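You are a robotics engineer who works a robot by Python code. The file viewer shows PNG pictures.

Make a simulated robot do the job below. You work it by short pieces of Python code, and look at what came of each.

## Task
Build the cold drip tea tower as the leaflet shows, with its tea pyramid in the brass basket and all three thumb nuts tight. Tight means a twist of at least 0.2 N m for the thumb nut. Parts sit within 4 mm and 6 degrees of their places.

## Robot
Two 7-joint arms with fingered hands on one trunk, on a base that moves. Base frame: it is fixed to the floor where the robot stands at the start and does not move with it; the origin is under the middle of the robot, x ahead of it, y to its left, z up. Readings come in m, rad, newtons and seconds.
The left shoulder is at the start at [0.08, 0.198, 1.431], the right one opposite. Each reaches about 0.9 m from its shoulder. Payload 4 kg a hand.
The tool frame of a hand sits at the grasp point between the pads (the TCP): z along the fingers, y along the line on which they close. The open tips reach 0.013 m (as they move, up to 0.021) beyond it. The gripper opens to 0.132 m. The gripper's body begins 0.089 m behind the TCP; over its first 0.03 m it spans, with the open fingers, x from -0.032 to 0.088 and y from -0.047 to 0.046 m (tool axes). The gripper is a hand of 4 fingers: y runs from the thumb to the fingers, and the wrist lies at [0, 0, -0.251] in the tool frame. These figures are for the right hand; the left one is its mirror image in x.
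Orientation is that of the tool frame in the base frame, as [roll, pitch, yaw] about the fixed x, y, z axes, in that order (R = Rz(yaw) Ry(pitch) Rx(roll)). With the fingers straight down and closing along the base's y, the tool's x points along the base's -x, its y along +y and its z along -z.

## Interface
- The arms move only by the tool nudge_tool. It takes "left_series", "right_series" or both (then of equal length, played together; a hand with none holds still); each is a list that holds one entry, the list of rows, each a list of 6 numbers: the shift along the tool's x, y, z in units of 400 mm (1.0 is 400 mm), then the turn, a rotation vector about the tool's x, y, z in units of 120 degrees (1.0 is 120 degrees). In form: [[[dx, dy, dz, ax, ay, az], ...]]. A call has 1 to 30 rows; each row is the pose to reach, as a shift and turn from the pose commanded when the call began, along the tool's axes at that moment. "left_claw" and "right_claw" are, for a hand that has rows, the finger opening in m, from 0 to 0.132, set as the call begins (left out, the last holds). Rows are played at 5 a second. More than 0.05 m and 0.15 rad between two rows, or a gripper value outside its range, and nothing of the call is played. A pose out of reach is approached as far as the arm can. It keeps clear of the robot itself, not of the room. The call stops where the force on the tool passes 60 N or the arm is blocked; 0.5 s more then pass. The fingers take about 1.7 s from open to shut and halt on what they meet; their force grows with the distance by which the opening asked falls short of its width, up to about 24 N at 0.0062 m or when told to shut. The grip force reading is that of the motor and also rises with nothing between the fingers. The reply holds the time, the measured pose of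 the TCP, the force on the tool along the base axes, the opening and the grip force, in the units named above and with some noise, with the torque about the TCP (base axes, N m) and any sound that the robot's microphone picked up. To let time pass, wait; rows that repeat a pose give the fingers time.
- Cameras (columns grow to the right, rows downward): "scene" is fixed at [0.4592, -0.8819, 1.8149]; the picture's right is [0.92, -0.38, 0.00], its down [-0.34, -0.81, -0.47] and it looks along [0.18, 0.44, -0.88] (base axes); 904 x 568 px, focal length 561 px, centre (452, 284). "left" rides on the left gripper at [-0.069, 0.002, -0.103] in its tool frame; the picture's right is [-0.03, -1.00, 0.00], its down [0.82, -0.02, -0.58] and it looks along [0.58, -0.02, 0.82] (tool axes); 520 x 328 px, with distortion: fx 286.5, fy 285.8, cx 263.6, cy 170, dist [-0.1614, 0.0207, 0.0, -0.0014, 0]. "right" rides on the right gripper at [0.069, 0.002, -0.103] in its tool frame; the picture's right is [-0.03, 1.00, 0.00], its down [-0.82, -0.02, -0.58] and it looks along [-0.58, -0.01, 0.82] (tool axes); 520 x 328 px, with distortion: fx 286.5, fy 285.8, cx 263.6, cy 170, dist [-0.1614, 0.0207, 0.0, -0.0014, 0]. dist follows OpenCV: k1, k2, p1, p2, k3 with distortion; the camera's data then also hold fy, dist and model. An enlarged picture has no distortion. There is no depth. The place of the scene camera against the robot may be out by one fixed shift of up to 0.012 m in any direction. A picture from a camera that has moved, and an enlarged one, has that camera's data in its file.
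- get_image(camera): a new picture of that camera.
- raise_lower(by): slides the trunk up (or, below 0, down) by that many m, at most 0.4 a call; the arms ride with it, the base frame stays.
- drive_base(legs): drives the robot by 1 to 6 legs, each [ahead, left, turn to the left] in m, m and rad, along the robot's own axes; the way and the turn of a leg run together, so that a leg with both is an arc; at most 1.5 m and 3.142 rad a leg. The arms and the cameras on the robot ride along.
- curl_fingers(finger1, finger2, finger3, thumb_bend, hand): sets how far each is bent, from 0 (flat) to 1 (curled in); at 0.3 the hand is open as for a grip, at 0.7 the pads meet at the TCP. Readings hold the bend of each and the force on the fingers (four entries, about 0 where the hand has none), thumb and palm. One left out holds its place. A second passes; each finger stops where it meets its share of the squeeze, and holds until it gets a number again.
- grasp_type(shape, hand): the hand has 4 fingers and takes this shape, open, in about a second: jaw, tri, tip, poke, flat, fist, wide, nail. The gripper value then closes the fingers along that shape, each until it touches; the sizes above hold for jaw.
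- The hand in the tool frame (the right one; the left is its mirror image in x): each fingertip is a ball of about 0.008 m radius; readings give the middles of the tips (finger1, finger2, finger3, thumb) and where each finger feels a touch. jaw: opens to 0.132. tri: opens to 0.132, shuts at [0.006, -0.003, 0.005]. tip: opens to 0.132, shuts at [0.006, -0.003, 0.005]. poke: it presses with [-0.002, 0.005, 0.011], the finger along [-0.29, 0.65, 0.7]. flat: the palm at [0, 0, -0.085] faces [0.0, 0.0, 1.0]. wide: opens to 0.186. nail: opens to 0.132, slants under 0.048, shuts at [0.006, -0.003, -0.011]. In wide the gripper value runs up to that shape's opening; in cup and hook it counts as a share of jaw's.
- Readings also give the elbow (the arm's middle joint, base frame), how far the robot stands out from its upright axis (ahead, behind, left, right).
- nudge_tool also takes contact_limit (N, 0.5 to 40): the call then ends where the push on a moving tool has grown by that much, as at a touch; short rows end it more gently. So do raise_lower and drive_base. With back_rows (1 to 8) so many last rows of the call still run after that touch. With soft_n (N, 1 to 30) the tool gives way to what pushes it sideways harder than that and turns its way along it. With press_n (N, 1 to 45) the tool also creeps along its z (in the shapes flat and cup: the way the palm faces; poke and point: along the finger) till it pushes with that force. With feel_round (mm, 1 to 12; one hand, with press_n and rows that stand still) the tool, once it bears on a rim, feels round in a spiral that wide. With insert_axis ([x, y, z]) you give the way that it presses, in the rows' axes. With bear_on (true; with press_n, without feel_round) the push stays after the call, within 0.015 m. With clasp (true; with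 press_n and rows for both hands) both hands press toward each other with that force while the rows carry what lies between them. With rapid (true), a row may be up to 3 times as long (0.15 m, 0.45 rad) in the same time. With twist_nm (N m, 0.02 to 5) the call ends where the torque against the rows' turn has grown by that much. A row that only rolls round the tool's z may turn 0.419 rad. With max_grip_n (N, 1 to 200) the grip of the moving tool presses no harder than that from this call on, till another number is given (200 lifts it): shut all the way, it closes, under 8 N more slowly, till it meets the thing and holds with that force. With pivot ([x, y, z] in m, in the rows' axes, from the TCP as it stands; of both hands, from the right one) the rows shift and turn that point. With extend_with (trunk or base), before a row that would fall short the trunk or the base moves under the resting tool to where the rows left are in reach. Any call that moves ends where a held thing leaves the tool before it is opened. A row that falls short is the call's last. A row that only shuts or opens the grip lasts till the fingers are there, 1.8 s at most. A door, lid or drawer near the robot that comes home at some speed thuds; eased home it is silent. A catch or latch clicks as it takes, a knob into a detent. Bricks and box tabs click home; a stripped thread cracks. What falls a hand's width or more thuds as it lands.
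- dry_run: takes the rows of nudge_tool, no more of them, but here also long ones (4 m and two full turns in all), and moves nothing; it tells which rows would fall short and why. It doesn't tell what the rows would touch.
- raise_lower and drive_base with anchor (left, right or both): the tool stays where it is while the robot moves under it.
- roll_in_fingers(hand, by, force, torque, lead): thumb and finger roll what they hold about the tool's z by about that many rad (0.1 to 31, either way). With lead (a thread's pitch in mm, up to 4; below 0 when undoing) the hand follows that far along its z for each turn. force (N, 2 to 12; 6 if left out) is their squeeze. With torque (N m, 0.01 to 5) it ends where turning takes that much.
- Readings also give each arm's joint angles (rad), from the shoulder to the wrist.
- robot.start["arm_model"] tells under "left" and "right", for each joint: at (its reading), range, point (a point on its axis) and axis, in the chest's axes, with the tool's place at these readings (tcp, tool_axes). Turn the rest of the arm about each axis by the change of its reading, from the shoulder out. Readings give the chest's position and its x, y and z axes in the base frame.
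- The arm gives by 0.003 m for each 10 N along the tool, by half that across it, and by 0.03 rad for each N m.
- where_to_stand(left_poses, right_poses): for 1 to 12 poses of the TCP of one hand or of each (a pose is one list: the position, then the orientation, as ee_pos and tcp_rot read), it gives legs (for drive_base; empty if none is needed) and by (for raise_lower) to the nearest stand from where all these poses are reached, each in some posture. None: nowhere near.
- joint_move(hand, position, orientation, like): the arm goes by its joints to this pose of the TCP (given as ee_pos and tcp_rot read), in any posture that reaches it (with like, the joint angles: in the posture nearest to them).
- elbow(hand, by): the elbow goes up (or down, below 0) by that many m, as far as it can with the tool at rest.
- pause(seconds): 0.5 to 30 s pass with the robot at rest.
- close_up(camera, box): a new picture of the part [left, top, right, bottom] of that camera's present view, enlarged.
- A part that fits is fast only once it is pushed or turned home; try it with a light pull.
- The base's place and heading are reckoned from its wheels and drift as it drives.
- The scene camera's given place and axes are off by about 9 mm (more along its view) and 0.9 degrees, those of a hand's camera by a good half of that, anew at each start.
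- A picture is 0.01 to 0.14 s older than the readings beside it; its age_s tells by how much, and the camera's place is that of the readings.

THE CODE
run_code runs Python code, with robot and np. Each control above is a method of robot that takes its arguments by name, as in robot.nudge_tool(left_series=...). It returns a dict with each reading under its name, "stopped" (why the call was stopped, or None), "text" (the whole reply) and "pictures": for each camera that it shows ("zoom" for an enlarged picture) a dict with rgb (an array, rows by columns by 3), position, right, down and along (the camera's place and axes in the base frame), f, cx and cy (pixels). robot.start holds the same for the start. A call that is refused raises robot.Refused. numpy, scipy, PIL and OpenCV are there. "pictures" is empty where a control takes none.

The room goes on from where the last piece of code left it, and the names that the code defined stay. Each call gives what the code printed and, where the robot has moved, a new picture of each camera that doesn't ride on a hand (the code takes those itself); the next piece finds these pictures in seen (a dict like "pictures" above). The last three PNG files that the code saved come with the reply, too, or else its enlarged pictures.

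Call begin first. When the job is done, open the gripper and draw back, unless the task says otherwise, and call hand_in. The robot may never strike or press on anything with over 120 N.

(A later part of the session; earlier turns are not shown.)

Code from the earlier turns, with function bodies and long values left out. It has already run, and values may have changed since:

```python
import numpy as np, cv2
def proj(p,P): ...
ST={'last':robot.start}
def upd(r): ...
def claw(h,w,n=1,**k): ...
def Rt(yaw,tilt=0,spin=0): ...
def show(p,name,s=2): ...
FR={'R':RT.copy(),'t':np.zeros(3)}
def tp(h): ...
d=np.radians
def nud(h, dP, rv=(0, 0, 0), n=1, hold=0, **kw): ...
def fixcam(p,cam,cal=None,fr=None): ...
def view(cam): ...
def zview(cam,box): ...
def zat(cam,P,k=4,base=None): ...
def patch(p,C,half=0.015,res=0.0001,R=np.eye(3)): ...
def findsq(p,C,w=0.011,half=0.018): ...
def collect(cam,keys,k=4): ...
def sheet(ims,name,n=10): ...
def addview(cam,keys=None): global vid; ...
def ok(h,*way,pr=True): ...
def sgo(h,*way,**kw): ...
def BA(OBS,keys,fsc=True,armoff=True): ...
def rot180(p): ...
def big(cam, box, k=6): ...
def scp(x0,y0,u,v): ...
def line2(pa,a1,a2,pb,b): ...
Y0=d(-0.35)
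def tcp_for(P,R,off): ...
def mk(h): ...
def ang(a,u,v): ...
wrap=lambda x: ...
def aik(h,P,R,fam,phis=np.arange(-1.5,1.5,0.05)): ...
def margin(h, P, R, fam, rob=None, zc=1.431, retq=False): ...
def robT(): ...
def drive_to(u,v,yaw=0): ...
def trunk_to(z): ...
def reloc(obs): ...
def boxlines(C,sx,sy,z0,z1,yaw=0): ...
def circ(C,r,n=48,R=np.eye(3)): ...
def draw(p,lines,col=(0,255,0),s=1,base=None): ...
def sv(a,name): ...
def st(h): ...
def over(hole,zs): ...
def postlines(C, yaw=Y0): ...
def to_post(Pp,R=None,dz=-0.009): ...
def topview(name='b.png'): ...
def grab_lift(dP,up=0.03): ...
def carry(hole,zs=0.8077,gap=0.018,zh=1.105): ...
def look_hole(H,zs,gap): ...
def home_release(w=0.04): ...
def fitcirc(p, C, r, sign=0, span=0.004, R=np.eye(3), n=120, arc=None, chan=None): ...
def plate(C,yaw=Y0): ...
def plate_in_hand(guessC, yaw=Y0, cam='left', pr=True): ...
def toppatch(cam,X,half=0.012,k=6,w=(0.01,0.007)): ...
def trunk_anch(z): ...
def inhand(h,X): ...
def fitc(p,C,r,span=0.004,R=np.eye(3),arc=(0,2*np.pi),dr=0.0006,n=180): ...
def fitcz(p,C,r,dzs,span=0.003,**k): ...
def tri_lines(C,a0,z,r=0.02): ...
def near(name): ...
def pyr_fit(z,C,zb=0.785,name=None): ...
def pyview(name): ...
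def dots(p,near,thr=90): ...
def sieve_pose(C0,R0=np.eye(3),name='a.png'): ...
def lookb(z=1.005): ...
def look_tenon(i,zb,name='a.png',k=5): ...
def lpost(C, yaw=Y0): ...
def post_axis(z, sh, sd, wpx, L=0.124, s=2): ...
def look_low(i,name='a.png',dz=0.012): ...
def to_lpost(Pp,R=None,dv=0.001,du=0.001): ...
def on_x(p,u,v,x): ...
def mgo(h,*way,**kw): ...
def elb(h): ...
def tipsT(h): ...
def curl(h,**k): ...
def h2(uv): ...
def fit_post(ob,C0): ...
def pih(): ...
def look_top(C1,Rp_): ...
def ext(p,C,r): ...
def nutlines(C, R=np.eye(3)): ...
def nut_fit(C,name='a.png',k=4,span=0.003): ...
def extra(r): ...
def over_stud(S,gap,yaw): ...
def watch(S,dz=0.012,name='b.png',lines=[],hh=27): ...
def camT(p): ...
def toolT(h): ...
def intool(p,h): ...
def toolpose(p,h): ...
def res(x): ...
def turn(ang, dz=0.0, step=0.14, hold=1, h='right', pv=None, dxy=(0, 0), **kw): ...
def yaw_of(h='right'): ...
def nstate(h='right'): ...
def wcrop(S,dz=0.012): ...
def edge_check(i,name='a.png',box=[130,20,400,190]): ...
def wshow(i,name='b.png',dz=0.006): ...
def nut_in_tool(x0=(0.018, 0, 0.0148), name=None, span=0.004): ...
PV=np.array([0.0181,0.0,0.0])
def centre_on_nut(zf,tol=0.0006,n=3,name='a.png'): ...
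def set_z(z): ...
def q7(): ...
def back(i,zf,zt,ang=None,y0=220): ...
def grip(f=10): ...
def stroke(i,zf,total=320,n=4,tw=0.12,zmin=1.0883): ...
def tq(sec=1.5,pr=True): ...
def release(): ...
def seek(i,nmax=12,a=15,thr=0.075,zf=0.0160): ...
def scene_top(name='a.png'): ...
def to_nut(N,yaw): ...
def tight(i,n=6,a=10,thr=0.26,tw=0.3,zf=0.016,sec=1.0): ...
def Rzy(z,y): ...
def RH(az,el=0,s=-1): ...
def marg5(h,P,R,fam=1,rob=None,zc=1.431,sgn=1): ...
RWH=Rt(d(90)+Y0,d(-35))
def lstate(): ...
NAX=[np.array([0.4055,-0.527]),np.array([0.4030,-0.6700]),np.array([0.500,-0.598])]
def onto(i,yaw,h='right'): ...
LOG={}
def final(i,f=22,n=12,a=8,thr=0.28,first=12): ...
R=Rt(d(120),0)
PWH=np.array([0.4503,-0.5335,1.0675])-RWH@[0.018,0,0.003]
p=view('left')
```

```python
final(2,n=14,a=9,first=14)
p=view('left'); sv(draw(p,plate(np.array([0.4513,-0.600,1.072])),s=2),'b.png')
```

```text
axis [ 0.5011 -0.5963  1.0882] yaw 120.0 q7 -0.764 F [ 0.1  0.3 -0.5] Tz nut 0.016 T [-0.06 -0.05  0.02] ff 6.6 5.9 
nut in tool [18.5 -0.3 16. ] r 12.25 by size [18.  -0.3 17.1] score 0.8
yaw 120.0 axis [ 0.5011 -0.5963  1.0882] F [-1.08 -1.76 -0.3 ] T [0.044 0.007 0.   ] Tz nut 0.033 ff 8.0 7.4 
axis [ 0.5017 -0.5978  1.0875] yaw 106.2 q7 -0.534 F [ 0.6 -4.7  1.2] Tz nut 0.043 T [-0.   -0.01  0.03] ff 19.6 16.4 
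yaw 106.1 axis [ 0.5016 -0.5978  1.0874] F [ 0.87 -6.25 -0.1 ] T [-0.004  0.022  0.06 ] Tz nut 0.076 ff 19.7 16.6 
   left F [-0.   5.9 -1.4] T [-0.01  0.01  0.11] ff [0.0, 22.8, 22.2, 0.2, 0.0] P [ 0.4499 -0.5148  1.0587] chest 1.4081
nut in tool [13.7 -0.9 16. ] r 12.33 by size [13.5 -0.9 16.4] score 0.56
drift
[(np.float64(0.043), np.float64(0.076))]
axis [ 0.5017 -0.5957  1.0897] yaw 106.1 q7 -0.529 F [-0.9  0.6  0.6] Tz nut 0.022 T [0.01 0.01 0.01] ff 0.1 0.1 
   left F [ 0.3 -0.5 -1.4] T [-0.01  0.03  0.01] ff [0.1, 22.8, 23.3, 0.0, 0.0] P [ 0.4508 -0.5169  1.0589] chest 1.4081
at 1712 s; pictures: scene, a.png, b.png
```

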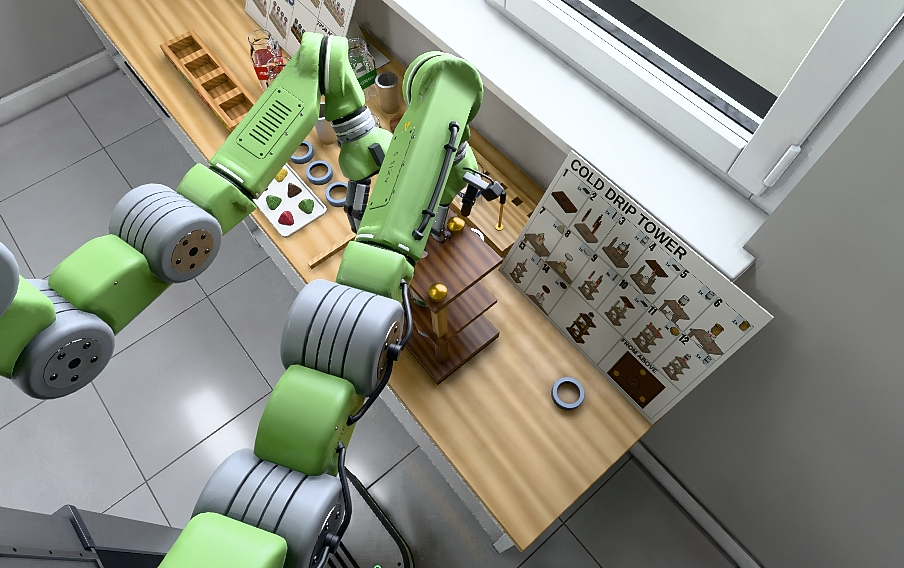

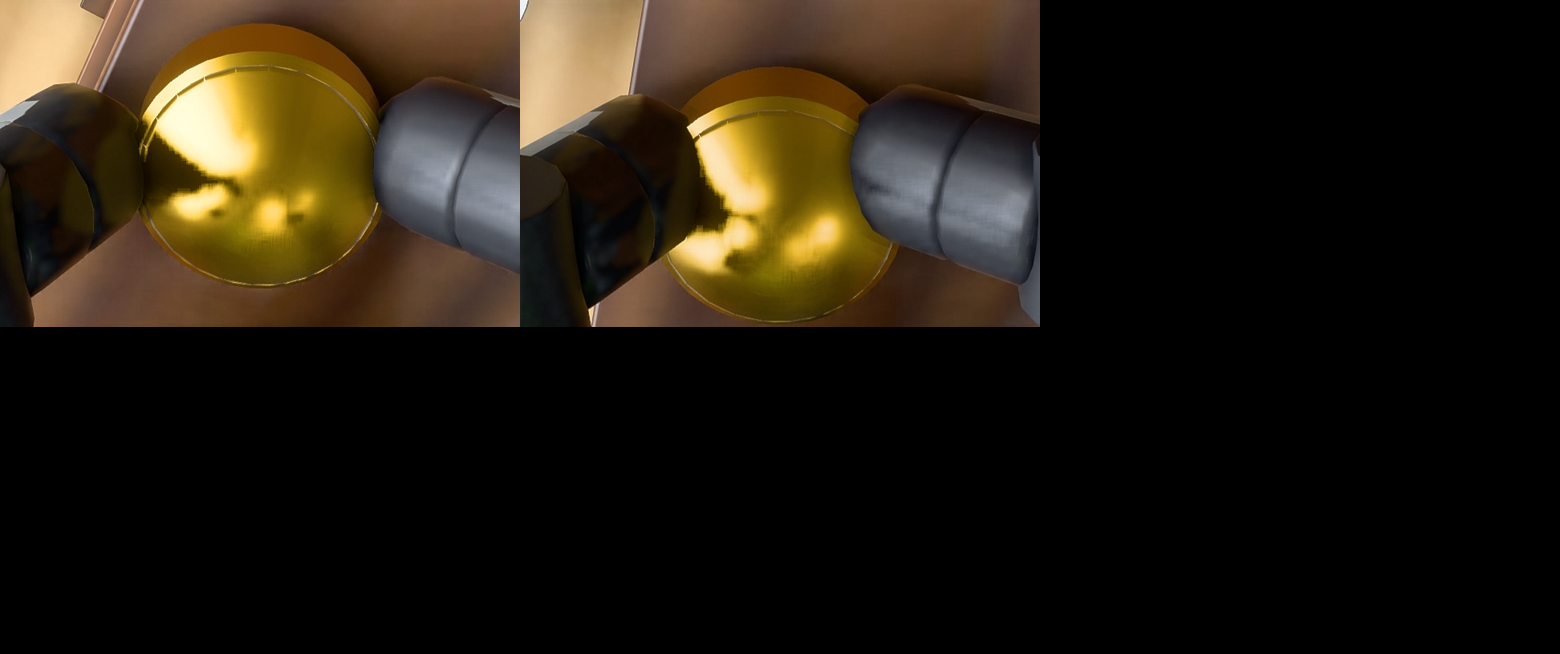

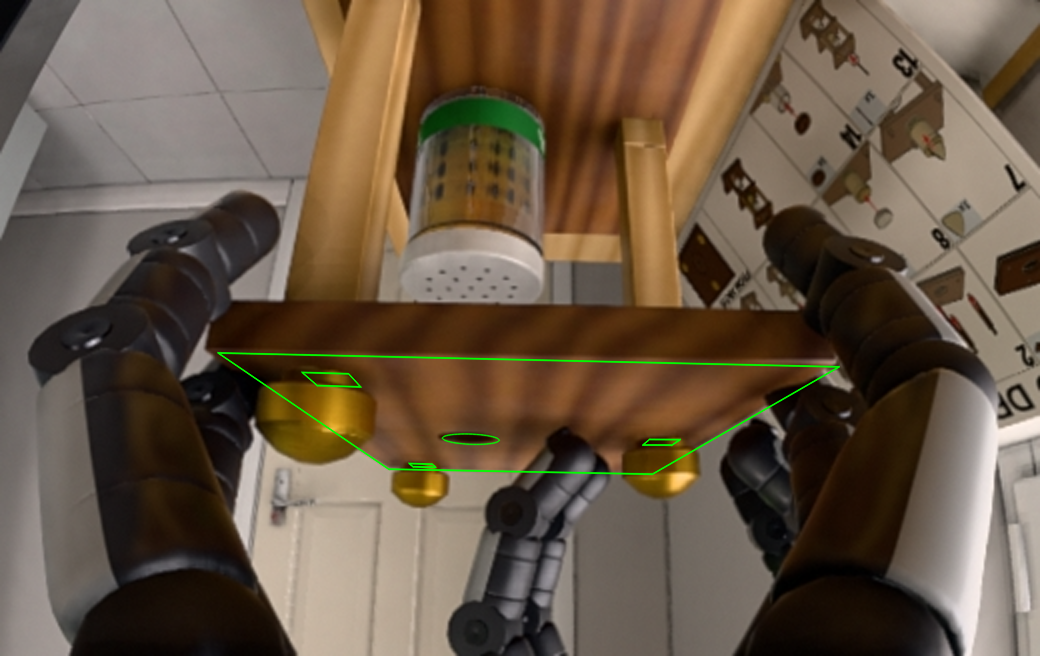

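```python
def centre2(xt=0.0197,yt=0.0003,tol=0.00035,n=6):
    for k in range(n):
        X,z=nut_in_tool((0.0192,0,0.016),span=0.004); 
        e=X[:2]-[xt,yt]
        if abs(e[0])<tol and abs(e[1])<0.0008: break
        R=tp('right')[1]; nud('right',R@[e[0]*0.8,e[1]*0.8,0],n=1,hold=2)
    return X
def final(i,f=22,n=12,a=8,thr=0.28,first=12,xt=0.0197):
    claw('right',0.032,2)
    for tr in range(3):
        centre2(xt)
        grip(10); X0,z=nut_in_tool((0.0192,0,0.016),span=0.003)
        if abs(X0[0]-xt)<0.00055: break
        claw('right',0.026,1); claw('right',0.033,2)
    else: print('not centred'); return
    ims=[z['rgb']]; Ts=[]
    r=claw('right',0.0,2,max_grip_n=f)
    for k in range(n):
        r=turn(d(first if k==0 else a),twist_nm=0.30,step=0.06,hold=1); Tn=nstate()
        X,z=nut_in_tool((0.0192,0,0.016),span=0.005); ims.append(z['rgb'])
        if abs(X[0]-xt)>0.0018 or ST['last']['right_finger forces'][0]<12 and k>0: print('drift'); break
        T=tq(0.5) if Tn>0.18 else Tn
        Ts.append((float(round(Tn,3)),float(round(T,3))))
        if (T+Tn)/2>thr or r['stopped']: print('reached'); break
        if (T+Tn)/2>0.22: a=5
    lstate()
    claw('right',0.026,1,max_grip_n=10); claw('right',0.032,1); claw('right',0.038,2)
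    L=ims[-6:]
    while len(L)<6: L.append(L[-1]*0)
    sv(np.concatenate([np.concatenate(L[:3],1),np.concatenate(L[3:6],1)],0),'a.png')
    LOG.setdefault(i,[]).append(Ts); print(Ts); nstate(); lstate()
nud('right',[0,0,0.001]); turn(d(-14)); set_z(1.0882)
final(2,n=14,a=9,first=14)
p=view('left'); sv(draw(p,plate(np.array([0.4513,-0.600,1.072])),s=2),'b.png')
```

```text
nut in tool [18.8  0.6 16. ] r 12.67 by size [20.   0.7 13.6] score 0.88
nut in tool [20.  -0.2 16. ] r 12.25 by size [19.5 -0.2 17.1] score 0.89
axis [ 0.5006 -0.595   1.0884] yaw 119.9 q7 -0.763 F [ 1.  -0.2  0.5] Tz nut 0.096 T [0.04 0.02 0.11] ff 8.2 9.2 
nut in tool [19.9  0.4 16. ] r 12.67 by size [21.   0.5 13.6] score 0.79
axis [ 0.4987 -0.5969  1.0876] yaw 106.3 q7 -0.538 F [ 1.6 -0.7 -0.4] Tz nut 0.166 T [0.04 0.01 0.19] ff 19.7 20.8 
nut in tool [19.8  0.6 16. ] r 12.33 by size [19.6  0.6 16.4] score 0.63
axis [ 0.4994 -0.5943  1.0882] yaw 97.1 q7 -0.382 F [ 1.3  0.8 -0.2] Tz nut 0.105 T [0.04 0.01 0.13] ff 17.6 18.9 
nut in tool [20.2  0.3 16. ] r 12.33 by size [20.   0.3 16.4] score 0.61
axis [ 0.4994 -0.5968  1.0879] yaw 88.1 q7 -0.236 F [ 0.2  0.8 -0.5] Tz nut 0.186 T [ 0.01 -0.03  0.19] ff 19.7 19.9 
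nut in tool [19.4  0.3 16. ] r 12.33 by size [19.2  0.3 16.4] score 0.61
yaw 88.1 axis [ 0.4994 -0.5968  1.088 ] F [ 0.41 -0.02 -0.4 ] T [-0.01   0.003  0.19 ] Tz nut 0.183 ff 19.5 19.8 
axis [ 0.5001 -0.5947  1.0876] yaw 79.3 q7 -0.089 F [ 0.9  0.2 -0.1] Tz nut 0.195 T [ 0.01 -0.01  0.21] ff 20.5 20.1 
nut in tool [19.4  0.3 16. ] r 12.33 by size [19.2  0.3 16.4] score 0.61
yaw 79.2 axis [ 0.5001 -0.5947  1.0876] F [1.07 0.08 0.3 ] T [ 0.01  -0.035  0.06 ] Tz nut 0.041 ff 17.6 18.2 
axis [ 0.4982 -0.596   1.088 ] yaw 70.4 q7 0.058 F [-1.2 -0.5  0.1] Tz nut 0.218 T [-0.01  0.04  0.2 ] ff 21.1 21.2 
nut in tool [18.2  0.7 16. ] r 12.5 by size [18.7  0.7 15. ] score 0.61
yaw 70.4 axis [ 0.4984 -0.596   1.0878] F [-0.85 -0.36 -0.4 ] T [0.034 0.042 0.18 ] Tz nut 0.192 ff 21.2 21.3 
axis [ 0.4991 -0.5954  1.088 ] yaw 61.5 q7 0.208 F [-2.1 -0.6  0.5] Tz nut 0.238 T [-0.03  0.03  0.21] ff 21.9 21.6 
nut in tool [18.4  0.6 16. ] r 12.83 by size [20.2  0.7 12.3] score 0.62
yaw 61.5 axis [ 0.499  -0.5954  1.088 ] F [-0.62 -0.96  0.3 ] T [-0.023  0.028  0.23 ] Tz nut 0.232 ff 21.8 21.5 
axis [ 0.5009 -0.5946  1.0888] yaw 56.1 q7 0.297 F [1.2 1.6 0.6] Tz nut 0.078 T [0.03 0.03 0.08] ff 18.7 18.6 
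nut in tool [18.3  1.7 16. ] r 12.33 by size [18.1  1.7 16.4] score 0.61
axis [ 0.4994 -0.5954  1.0888] yaw 51.3 q7 0.37 F [-0.5  0.1  0.2] Tz nut 0.188 T [-0.02 -0.02  0.18] ff 20.1 20.3 
nut in tool [18.   1.8 16. ] r 12.83 by size [19.8  1.9 12.3] score 0.62
yaw 51.5 axis [ 0.4996 -0.5954  1.0888] F [-0.88 -0.14  0.5 ] T [-0.016  0.016  0.21 ] Tz nut 0.221 ff 20.2 20.1 
axis [ 0.4983 -0.5963  1.088 ] yaw 46.7 q7 0.447 F [-1.6 -0.4  0.2] Tz nut 0.296 T [-0.04 -0.01  0.28] ff 22.3 22.2 
nut in tool [18.3  1.7 16. ] r 12.33 by size [18.1  1.7 16.4] score 0.63
yaw 46.8 axis [ 0.4982 -0.5962  1.0879] F [-1.07 -0.08  0.8 ] T [-0.025 -0.013  0.26 ] Tz nut 0.273 ff 22.3 21.9 
reached
   left F [ 2.1  0.2 -0.7] T [ 0.03  0.12 -0.03] ff [0.2, 21.8, 24.1, 0.1, 0.1] P [ 0.4506 -0.5166  1.059 ] chest 1.4082
[(0.166, 0.166), (0.105, 0.105), (0.186, 0.183), (0.195, 0.041), (0.218, 0.192), (0.238, 0.232), (0.078, 0.078), (0.188, 0.221), (0.296, 0.273)]
axis [ 0.4978 -0.5963  1.0882] yaw 46.0 q7 0.456 F [ 0.5 -0.3 -1.3] Tz nut -0.051 T [ 0.    0.   -0.04] ff 0.1 0.0 
   left F [ 0.8 -0.7 -0.3] T [0.02 0.02 0.05] ff [0.0, 21.9, 22.7, 0.1, 0.0] P [ 0.4505 -0.5166  1.0591] chest 1.4082
at 1737 s; pictures: scene, a.png, b.png
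```

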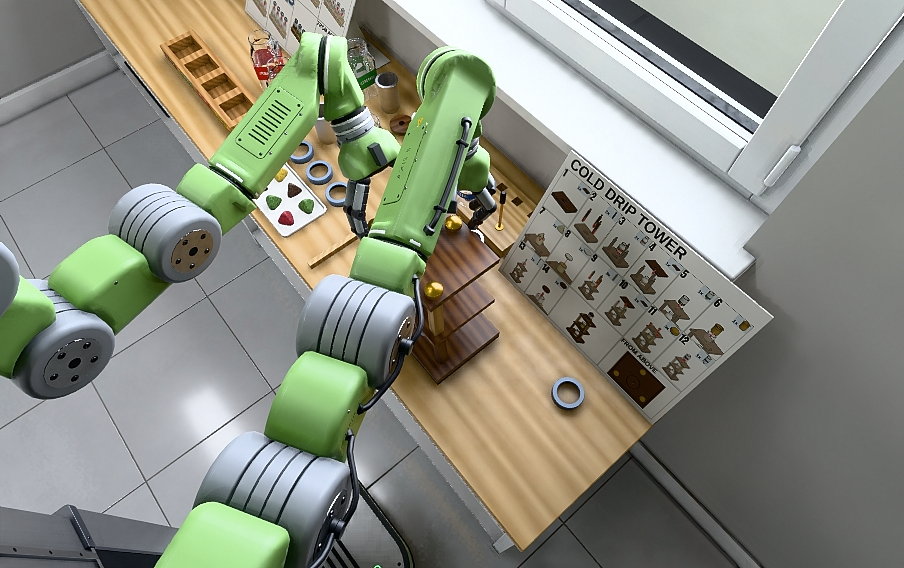

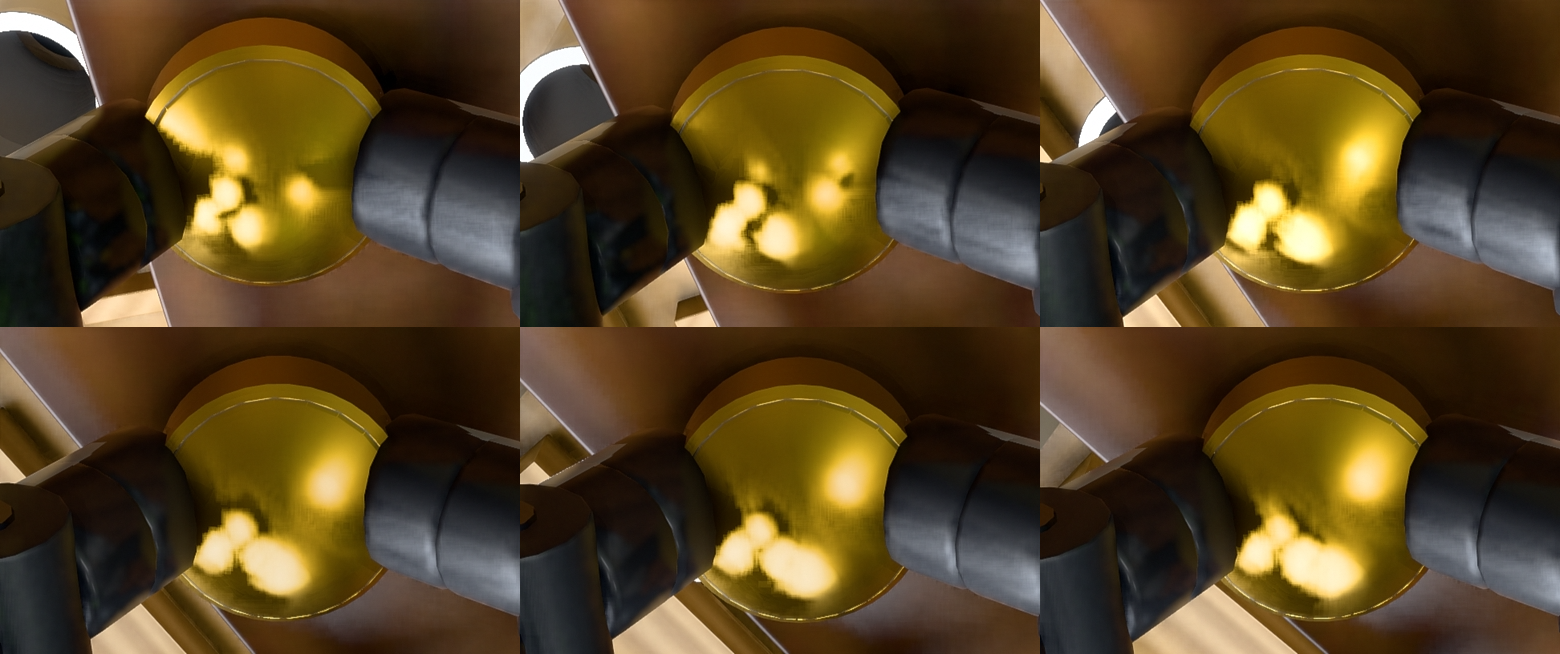

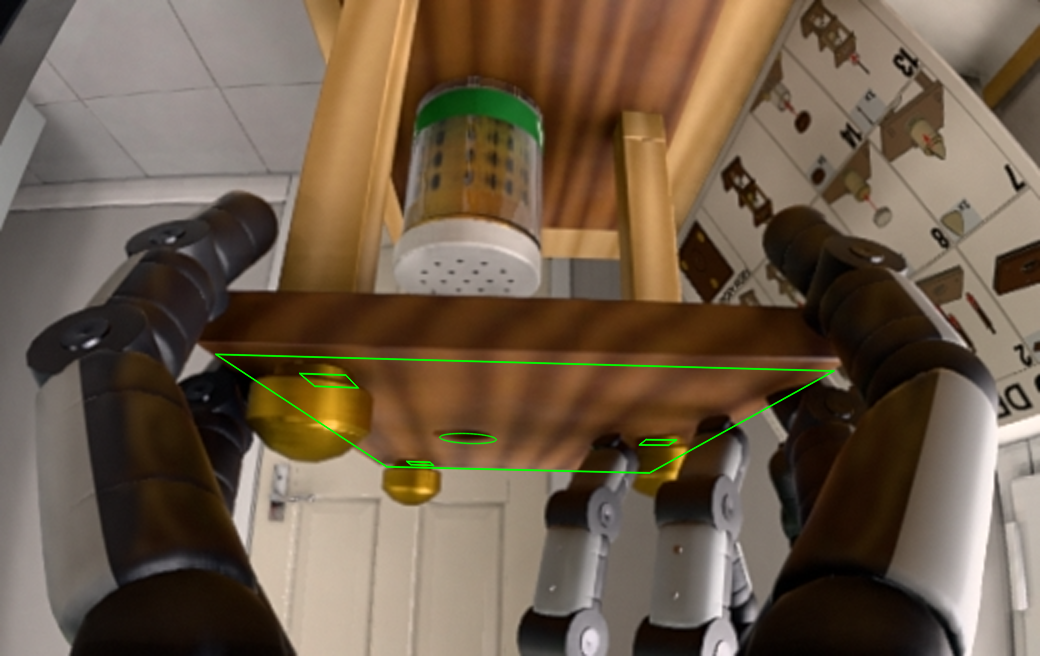

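```python
print(ST['last'].get('left_touch'))
nud('right',[0,0,0.003],hold=1); nud('right',[0,0,0.035],n=4,contact_limit=5); lstate()
for w in (0.120,0.128,0.134,0.140,0.155):
    r=claw('left',w,2); print(w,r['left_grip_width'],r['left_finger forces'],(FR['R'].T@r['left_ft_force']).round(1))
mgo('left',(PWH-RWH@[0,0,0.035],RWH),(np.array([0.452,-0.40,1.05]),RWH),step=0.015,contact_limit=4)
p=zview('left',[130,0,390,300]); 
def towerlines(C=(0.4515,-0.600)):
    L=plate(np.array([C[0],C[1],1.072]))+boxlines(C,0.134,0.18,0.934,0.934,Y0)+boxlines(C,0.134,0.18,0.796,0.796,Y0); return L
sv(draw(p,towerlines(),s=2),'b.png')
z=big('scene',[350,180,520,390],5); sv(draw(z,towerlines()),'a.png')
```

```text
[None, [0.0179, 0.0657, 0.0042], [0.0178, -0.0679, 0.0028], None]
   left F [ 0.6 -1.1 -0.4] T [-0.01  0.03  0.05] ff [0.0, 21.8, 22.5, 0.0, 0.0] P [ 0.4505 -0.5166  1.0591] chest 1.4082
0.12 0.1202 [0.1, 19.0, 20.1, 0.0, 0.0, 0.1] [ 0.6 -1.2  1.8]
0.128 0.1274 [0.0, 5.8, 6.5, 0.0, 0.0, 0.0] [ 1.2 -5.9 -8.3]
0.134 0.1317 [0.1, 0.7, 1.2, 0.0, 0.0, 0.1] [0.9 0.3 0.2]
0.14 0.1388 [0.0, 0.0, 0.1, 0.0, 0.1, 0.0] [-0.  -0.1 -0.1]
0.155 0.1548 [0.0, 0.0, 0.1, 0.1, 0.1, 0.0] [-0.4 -0.1 -0.2]
left at [ 0.4517 -0.3996  1.0504] err mm [ 0.3 -0.4 -0.4] deg [-0.   0.2 -0.1] F [-0.   0.3  0.2] w 0.1548
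at 1752 s; pictures: scene, b.png, a.png
```

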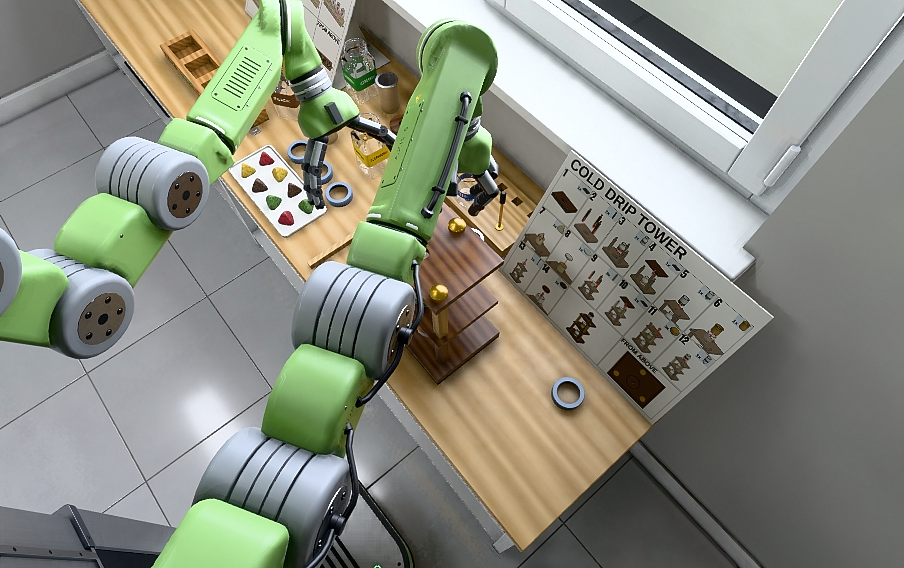

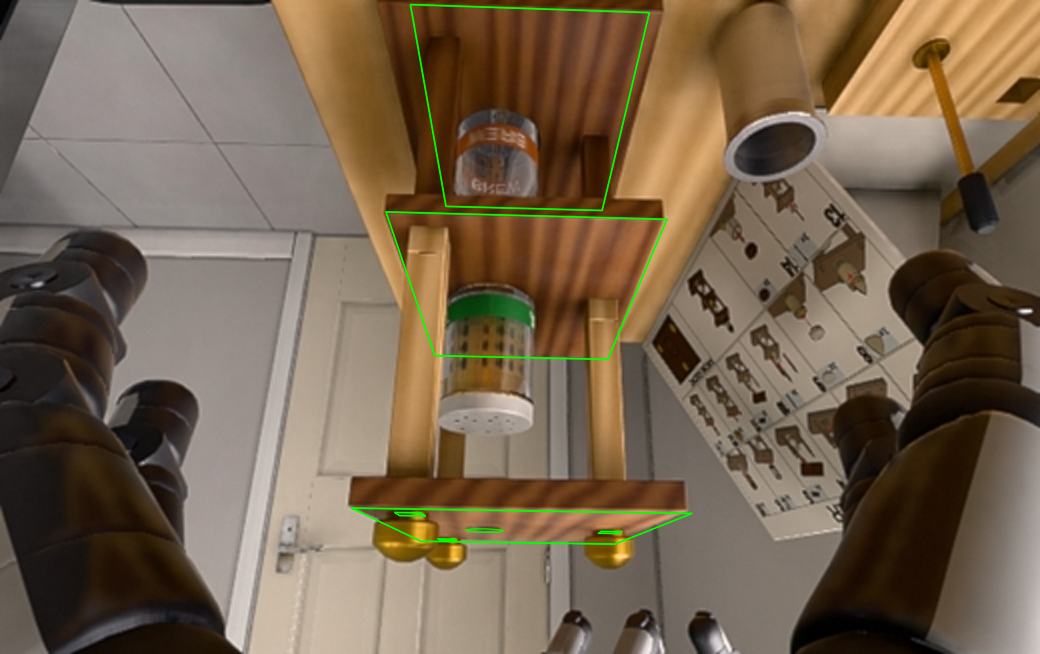

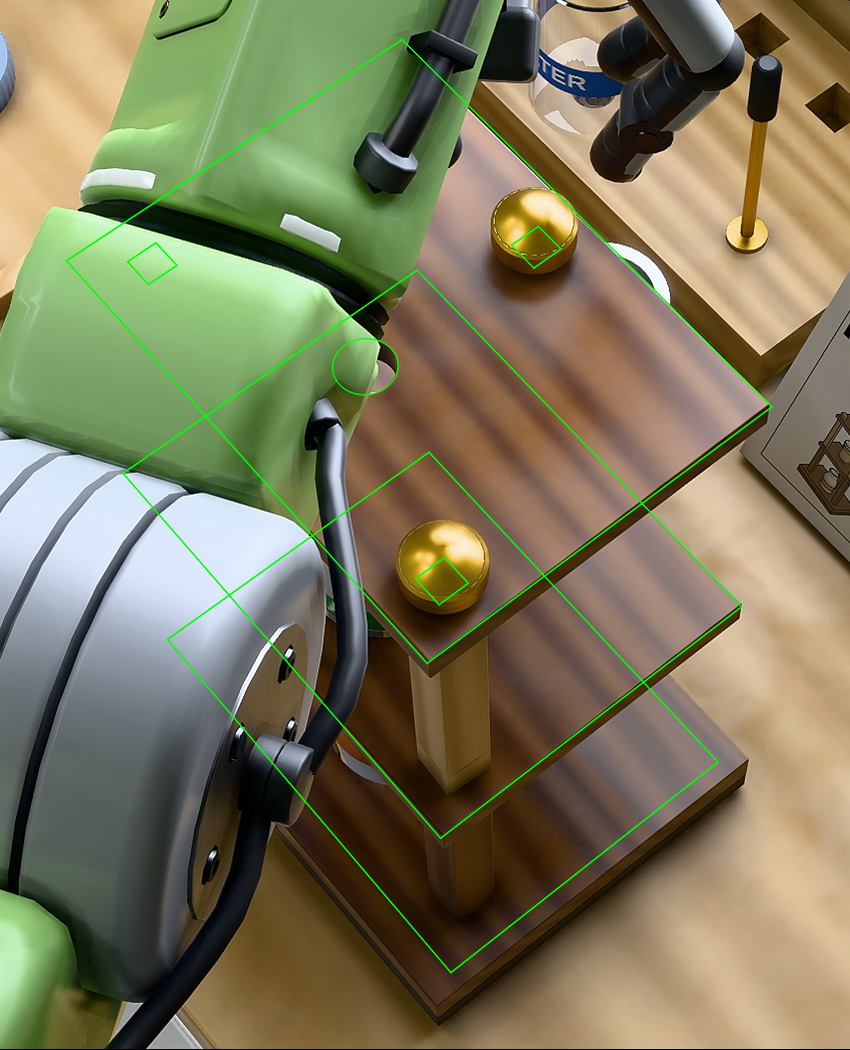

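```python
RWR=Rt(d(90)+Y0,d(35))
PWR=np.array([0.4515,-0.670,1.0665])-RWR@[-0.018,0,0.003]
print(PWR, margin('right',PWR,RWR,1,robT(),1.41))
for yaw in (145,108,60): R=Rt(d(yaw),0); print(yaw,marg5('left',np.r_[NAX[0],1.088]+R@PV,R,zc=1.41),marg5('left',np.r_[NAX[2],1.088]+R@PV,R,zc=1.41))
mgo('right',(np.array([0.47,-0.70,1.135]),Rt(d(75),d(10))),(np.array([0.452,-0.745,1.125]),RWR),step=0.02,contact_limit=4)
upd(robot.grasp_type(shape='wide',hand='right')); r=claw('right',0.156,3,max_grip_n=200)
mgo('right',(PWR-RWR@[0,0,0.035],RWR),step=0.015,contact_limit=4)
p=view('right'); sv(draw(p,plate(np.array([0.4515,-0.600,1.072])),s=2),'a.png')
```

```text
[ 0.4514 -0.6865  1.0586] 0.042747737405091524
145 (0.12, array([-0.1 , -0.13,  1.45,  0.7 ,  1.96,  2.74, -0.14])) (0.37, array([-0.22,  0.45,  0.95,  0.52,  2.16,  2.49,  0.18]))
108 (0.12, array([-0.12, -0.18,  1.49,  0.71,  1.96,  2.74, -0.77])) (0.37, array([-0.24,  0.4 ,  1.02,  0.5 ,  2.16,  2.49, -0.45]))
60 (0.1, array([-0.12, -0.27,  1.56,  0.73,  1.96,  2.74, -1.61])) (0.37, array([-0.24,  0.31,  1.14,  0.47,  2.16,  2.49, -1.28]))
right at [ 0.4527 -0.7446  1.1246] err mm [-0.7 -0.4  0.4] deg [-0.2  0.1 -0.2] F [ 0.6  0.  -0.6] w 0.0375
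right at [ 0.4511 -0.7058  1.0862] err mm [ 0.2 -0.8  1.1] deg [-0.1 -0.1 -0.1] F [-0.5 -1.   0.8] w 0.1564
at 1766 s; pictures: scene, a.png
```

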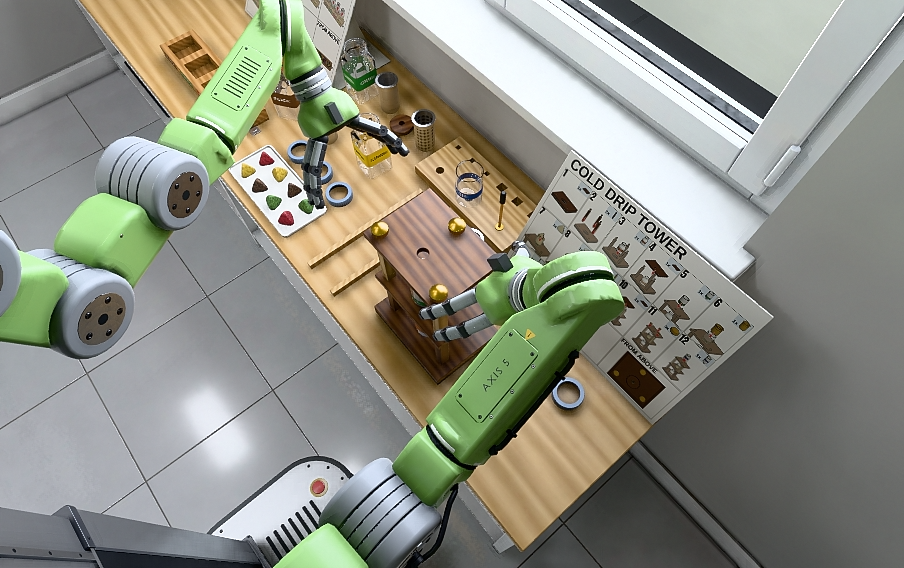

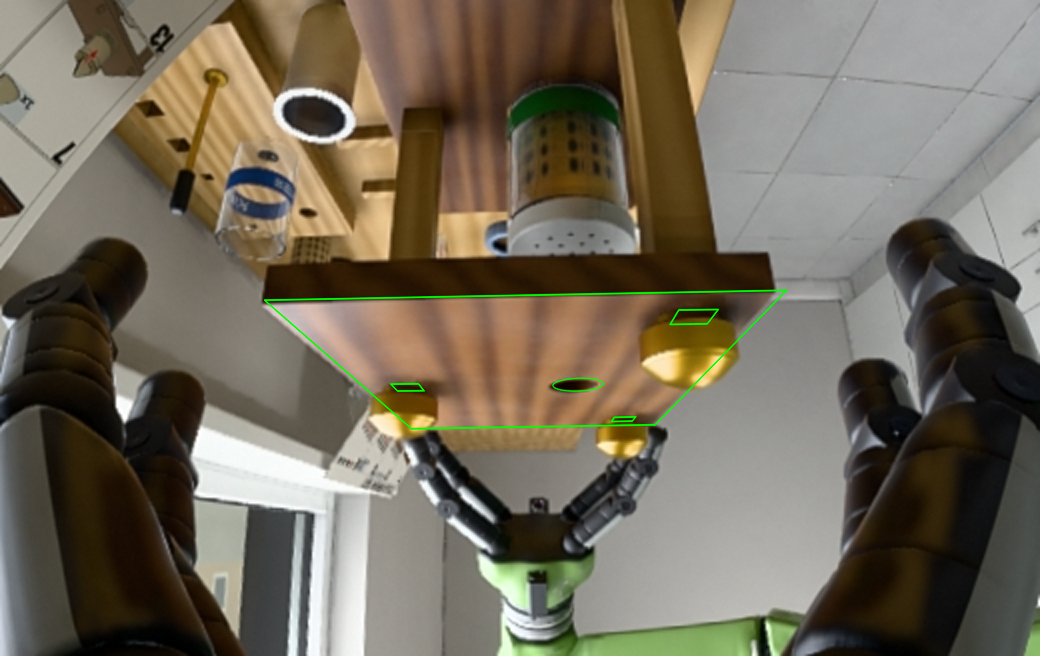

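```python
upd(robot.grasp_type(shape='jaw',hand='left')); claw('left',0.040,6,max_grip_n=10)
PVL=np.array([-0.0181,0,0])
R=Rt(d(145),0)
mgo('left',(np.array([0.45,-0.41,1.125]),Rt(d(110),d(-15))),(np.r_[NAX[0],1.128]-R@PVL+[0.02,0.04,0],R),(np.r_[NAX[0],1.125]-R@PVL,R),step=0.02,contact_limit=4)
print(ST['last']['chest position'],ST['last']['left_joint angles'])
def nutL(x0=(-0.0192,0,0.016),name=None,span=0.004,h='left'):
    b=intool(view(h),h); u,v=proj(b,np.array(x0)-[0,0,0.011]); w,hh=520/4,328/4
    zr=zview(h,[u-w/2,v-hh/2,u+w/2,v+hh/2]); z=intool(zr,h)
    Rn=np.diag([1,-1,-1.]); C=np.array(x0)-[0,0,0.013]
    X,r_,s_=fitc(z,C,0.0125,span=span,dr=0.0005,R=Rn)
    X2=z['position']+(X-z['position'])*0.01238/r_
    if name: sv(draw(z,circ(X,r_)+[(X-[0.002,0,0],X+[0.002,0,0]),(X-[0,0.002,0],X+[0,0.002,0])],s=2),name)
    print('nut in tool',((X+[0,0,0.013])*1000).round(1),'r',round(r_*1000,2),'by size',((X2+[0,0,0.013])*1000).round(1),'score',s_); return X+[0,0,0.013],z
X,z=nutL((-0.0192,0,tp('left')[0][2]-1.072),'c.png',span=0.006)
PWR=np.array([0.4530,-0.670,1.0670])-RWR@[-0.018,0,0.003]
mgo('right',(PWR,RWR),step=0.006,contact_limit=3)
def rstate(h='right'):
    r=ST['last']; print('  ',h,'F',(FR['R'].T@r[h+'_ft_force']).round(1),'T',(FR['R'].T@r[h+'_ft_torque']).round(2),'ff',r[h+'_finger forces'][:5],'P',tp(h)[0],'chest',r['chest position'][2])
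for w in (0.138,0.130,0.124,0.118):
    r=claw('right',w,2); print(w,r['right_grip_width'],r.get('right_touch')); rstate()
print(tipsT('right'))
p=view('right'); sv(draw(p,plate(np.array([0.4525,-0.600,1.072])),s=2),'a.png')
```

```text
left at [ 0.4203 -0.5378  1.1249] err mm [0.  0.4 0.1] deg [ 0.1 -0.2  0.2] F [-0.9  0.1 -0.5] w 0.0403
[0.1208, -0.6953, 1.4078] [-0.096, -0.127, 1.644, 0.536, 1.864, 2.841, -0.241]
nut in tool [-18.5   0.8  52.9] r 12.5 by size [-19.    0.8  51.5] score 0.73
right at [ 0.4543 -0.6858  1.0597] err mm [-1.4 -0.7 -0.6] deg [-0.2 -0.3 -0. ] F [0.  0.4 0.3] w 0.1564
0.138 0.1326 None
   right F [-0.2 -0.3  0.5] T [-0.02 -0.03 -0.01] ff [0.0, 0.1, 0.0, 0.1, 0.1] P [ 0.4534 -0.6857  1.0605] chest 1.4078
0.13 0.1313 [None, [-0.0174, 0.068, -0.0014], [-0.0171, -0.0661, -0.0028], None]
   right F [0.7 0.4 0.7] T [0.03 0.   0.03] ff [0.1, 0.6, 0.4, 0.1, 0.1] P [ 0.4534 -0.6858  1.0605] chest 1.4078
0.124 0.1203 [None, [-0.0187, 0.0682, 0.0013], None, None]
   right F [-0.3  0.1 -0.1] T [0.   0.   0.02] ff [0.1, 1.0, 0.2, 0.0, 0.1] P [ 0.4533 -0.6854  1.0603] chest 1.4078
0.118 0.1134 [None, [-0.0177, 0.0672, 0.0007], [-0.0187, -0.0667, 0.0016], None]
   right F [-0.2 -0.2 -1.8] T [-0.07 -0.02  0.03] ff [0.1, 2.9, 2.6, 0.0, 0.0] P [ 0.4535 -0.6852  1.0601] chest 1.4078
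[[ 0.3873 -0.6972  1.0461]
 [ 0.3835 -0.6684  1.0674]
 [ 0.5232 -0.6685  1.0668]
 [ 0.5207 -0.6973  1.045 ]]
at 1787 s; pictures: scene, c.png, a.png
```

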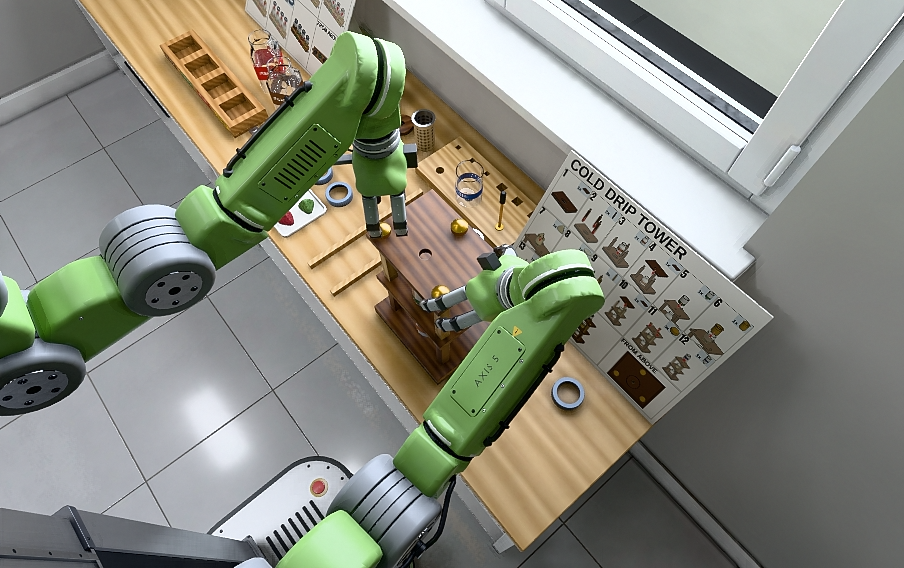

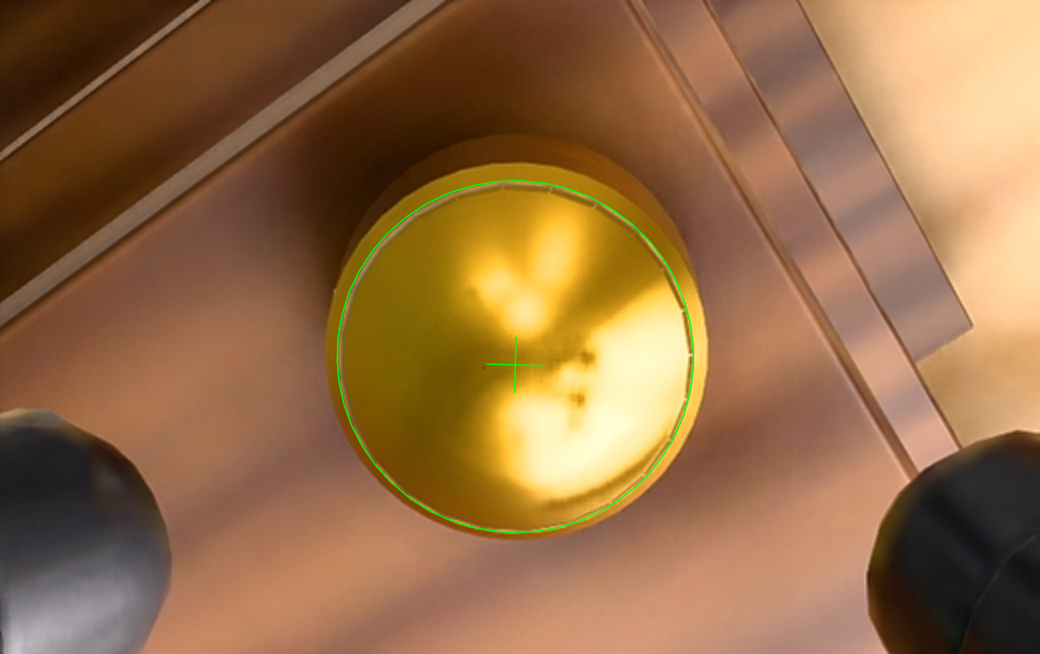

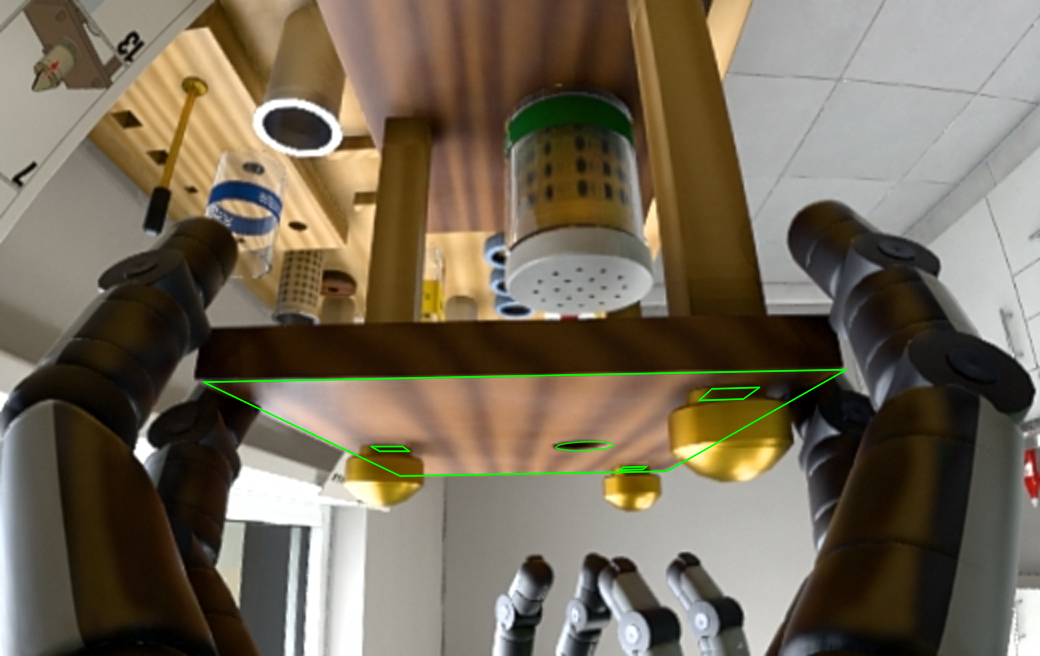

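```python
for w in (0.113,0.108):
    r=claw('right',w,2); rstate()
upd(robot.pause(seconds=1.5)); rstate()
def nstL(r=None,pr=True):
    r=ST['last']; h='left'; P,R=tp(h); F=FR['R'].T@r[h+'_ft_force']; T=FR['R'].T@r[h+'_ft_torque']; o=R@PVL
    Tn=T-np.cross(o,F); ff=r[h+'_finger forces']
    if pr: print('axis',(P+o).round(4),'yaw',yaw_of(h).round(1),'F',F.round(1),'Tz nut',Tn[2].round(3),'ff',ff[:5],extra(r))
    return Tn[2]
def set_zL(z):
    for k in range(2):
        e=z-tp('left')[0][2]
        if abs(e)<0.0006: break
        nud('left',[0,0,e],hold=2)
def centreL(xt=-0.0197,yt=0.0003,tol=0.00035,n=6,name=None):
    for k in range(n):
        X,z=nutL(name=name); e=X[:2]-[xt,yt]
        if abs(e[0])<tol and abs(e[1])<0.0008: break
        R=tp('left')[1]; nud('left',R@[e[0]*0.8,e[1]*0.8,0],n=1,hold=2)
    return X
X,z=nutL((-0.0192,0,tp('left')[0][2]-1.072),span=0.006); e=X[:2]-[-0.0195,0.0003]; R=tp('left')[1]
assert np.abs(e).max()<0.0065
nud('left',R@[e[0],e[1],0]+[0,0,1.098-tp('left')[0][2]],n=6,hold=2,contact_limit=3)
X,z=nutL((-0.0192,0,tp('left')[0][2]-1.072),span=0.004); e=X[:2]-[-0.0195,0.0003]
nud('left',R@[e[0],e[1],0]+[0,0,1.0888-tp('left')[0][2]],n=5,hold=2,contact_limit=3); nstL(); rstate()
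centreL(name='a.png'); nstL()
z=rot180(zat('right',np.r_[NAX[0],1.082],6)); show(z,'b.png')
```

```text
right F [-0.   0.6 -1.2] T [-0.07 -0.01  0.03] ff [0.0, 8.5, 8.0, 0.1, 0.0] P [ 0.4534 -0.6853  1.0602] chest 1.4078
   right F [ 0.2  0.4 -0.7] T [-0.06 -0.02  0.03] ff [0.0, 11.4, 10.9, 0.1, 0.0] P [ 0.4526 -0.6851  1.0595] chest 1.4078
   right F [-0.3  0.5 -1.2] T [-0.06  0.01  0.03] ff [0.0, 21.2, 20.5, 0.0, 0.0] P [ 0.4525 -0.6851  1.0596] chest 1.4078
nut in tool [-13.9   3.5  52.8] r 12.67 by size [-15.1   3.4  49.4] score 0.69
nut in tool [-19.8   1.2  26.9] r 12.67 by size [-20.9   1.2  24.1] score 0.78
axis [ 0.4074 -0.5333  1.0891] yaw 144.8 F [0.8 1.1 0. ] Tz nut -0.005 ff [0.0, 0.1, 0.0, 0.0, 0.0] 
   right F [-0.1  0.6 -1.4] T [-0.02 -0.06  0.03] ff [0.0, 23.9, 23.4, 0.1, 0.1] P [ 0.4525 -0.6851  1.0596] chest 1.4078
nut in tool [-19.3  -0.1  16. ] r 12.5 by size [-19.8  -0.1  14.9] score 0.77
nut in tool [-19.3  -0.1  16. ] r 12.5 by size [-19.8  -0.1  14.9] score 0.78
nut in tool [-19.3   1.   16. ] r 12.67 by size [-20.4   1.   13.5] score 0.81
nut in tool [-20.2   0.   16. ] r 12.67 by size [-21.3   0.   13.5] score 0.83
nut in tool [-19.    0.1  16. ] r 12.25 by size [-18.5   0.1  17.2] score 0.79
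nut in tool [-20.    0.3  16. ] r 12.67 by size [-21.1   0.3  13.5] score 0.79
axis [ 0.4083 -0.5345  1.0883] yaw 144.8 F [0.  0.  0.1] Tz nut 0.01 ff [0.0, 0.0, 0.0, 0.0, 0.0]
at 1798 s; pictures: scene, a.png, b.png
```

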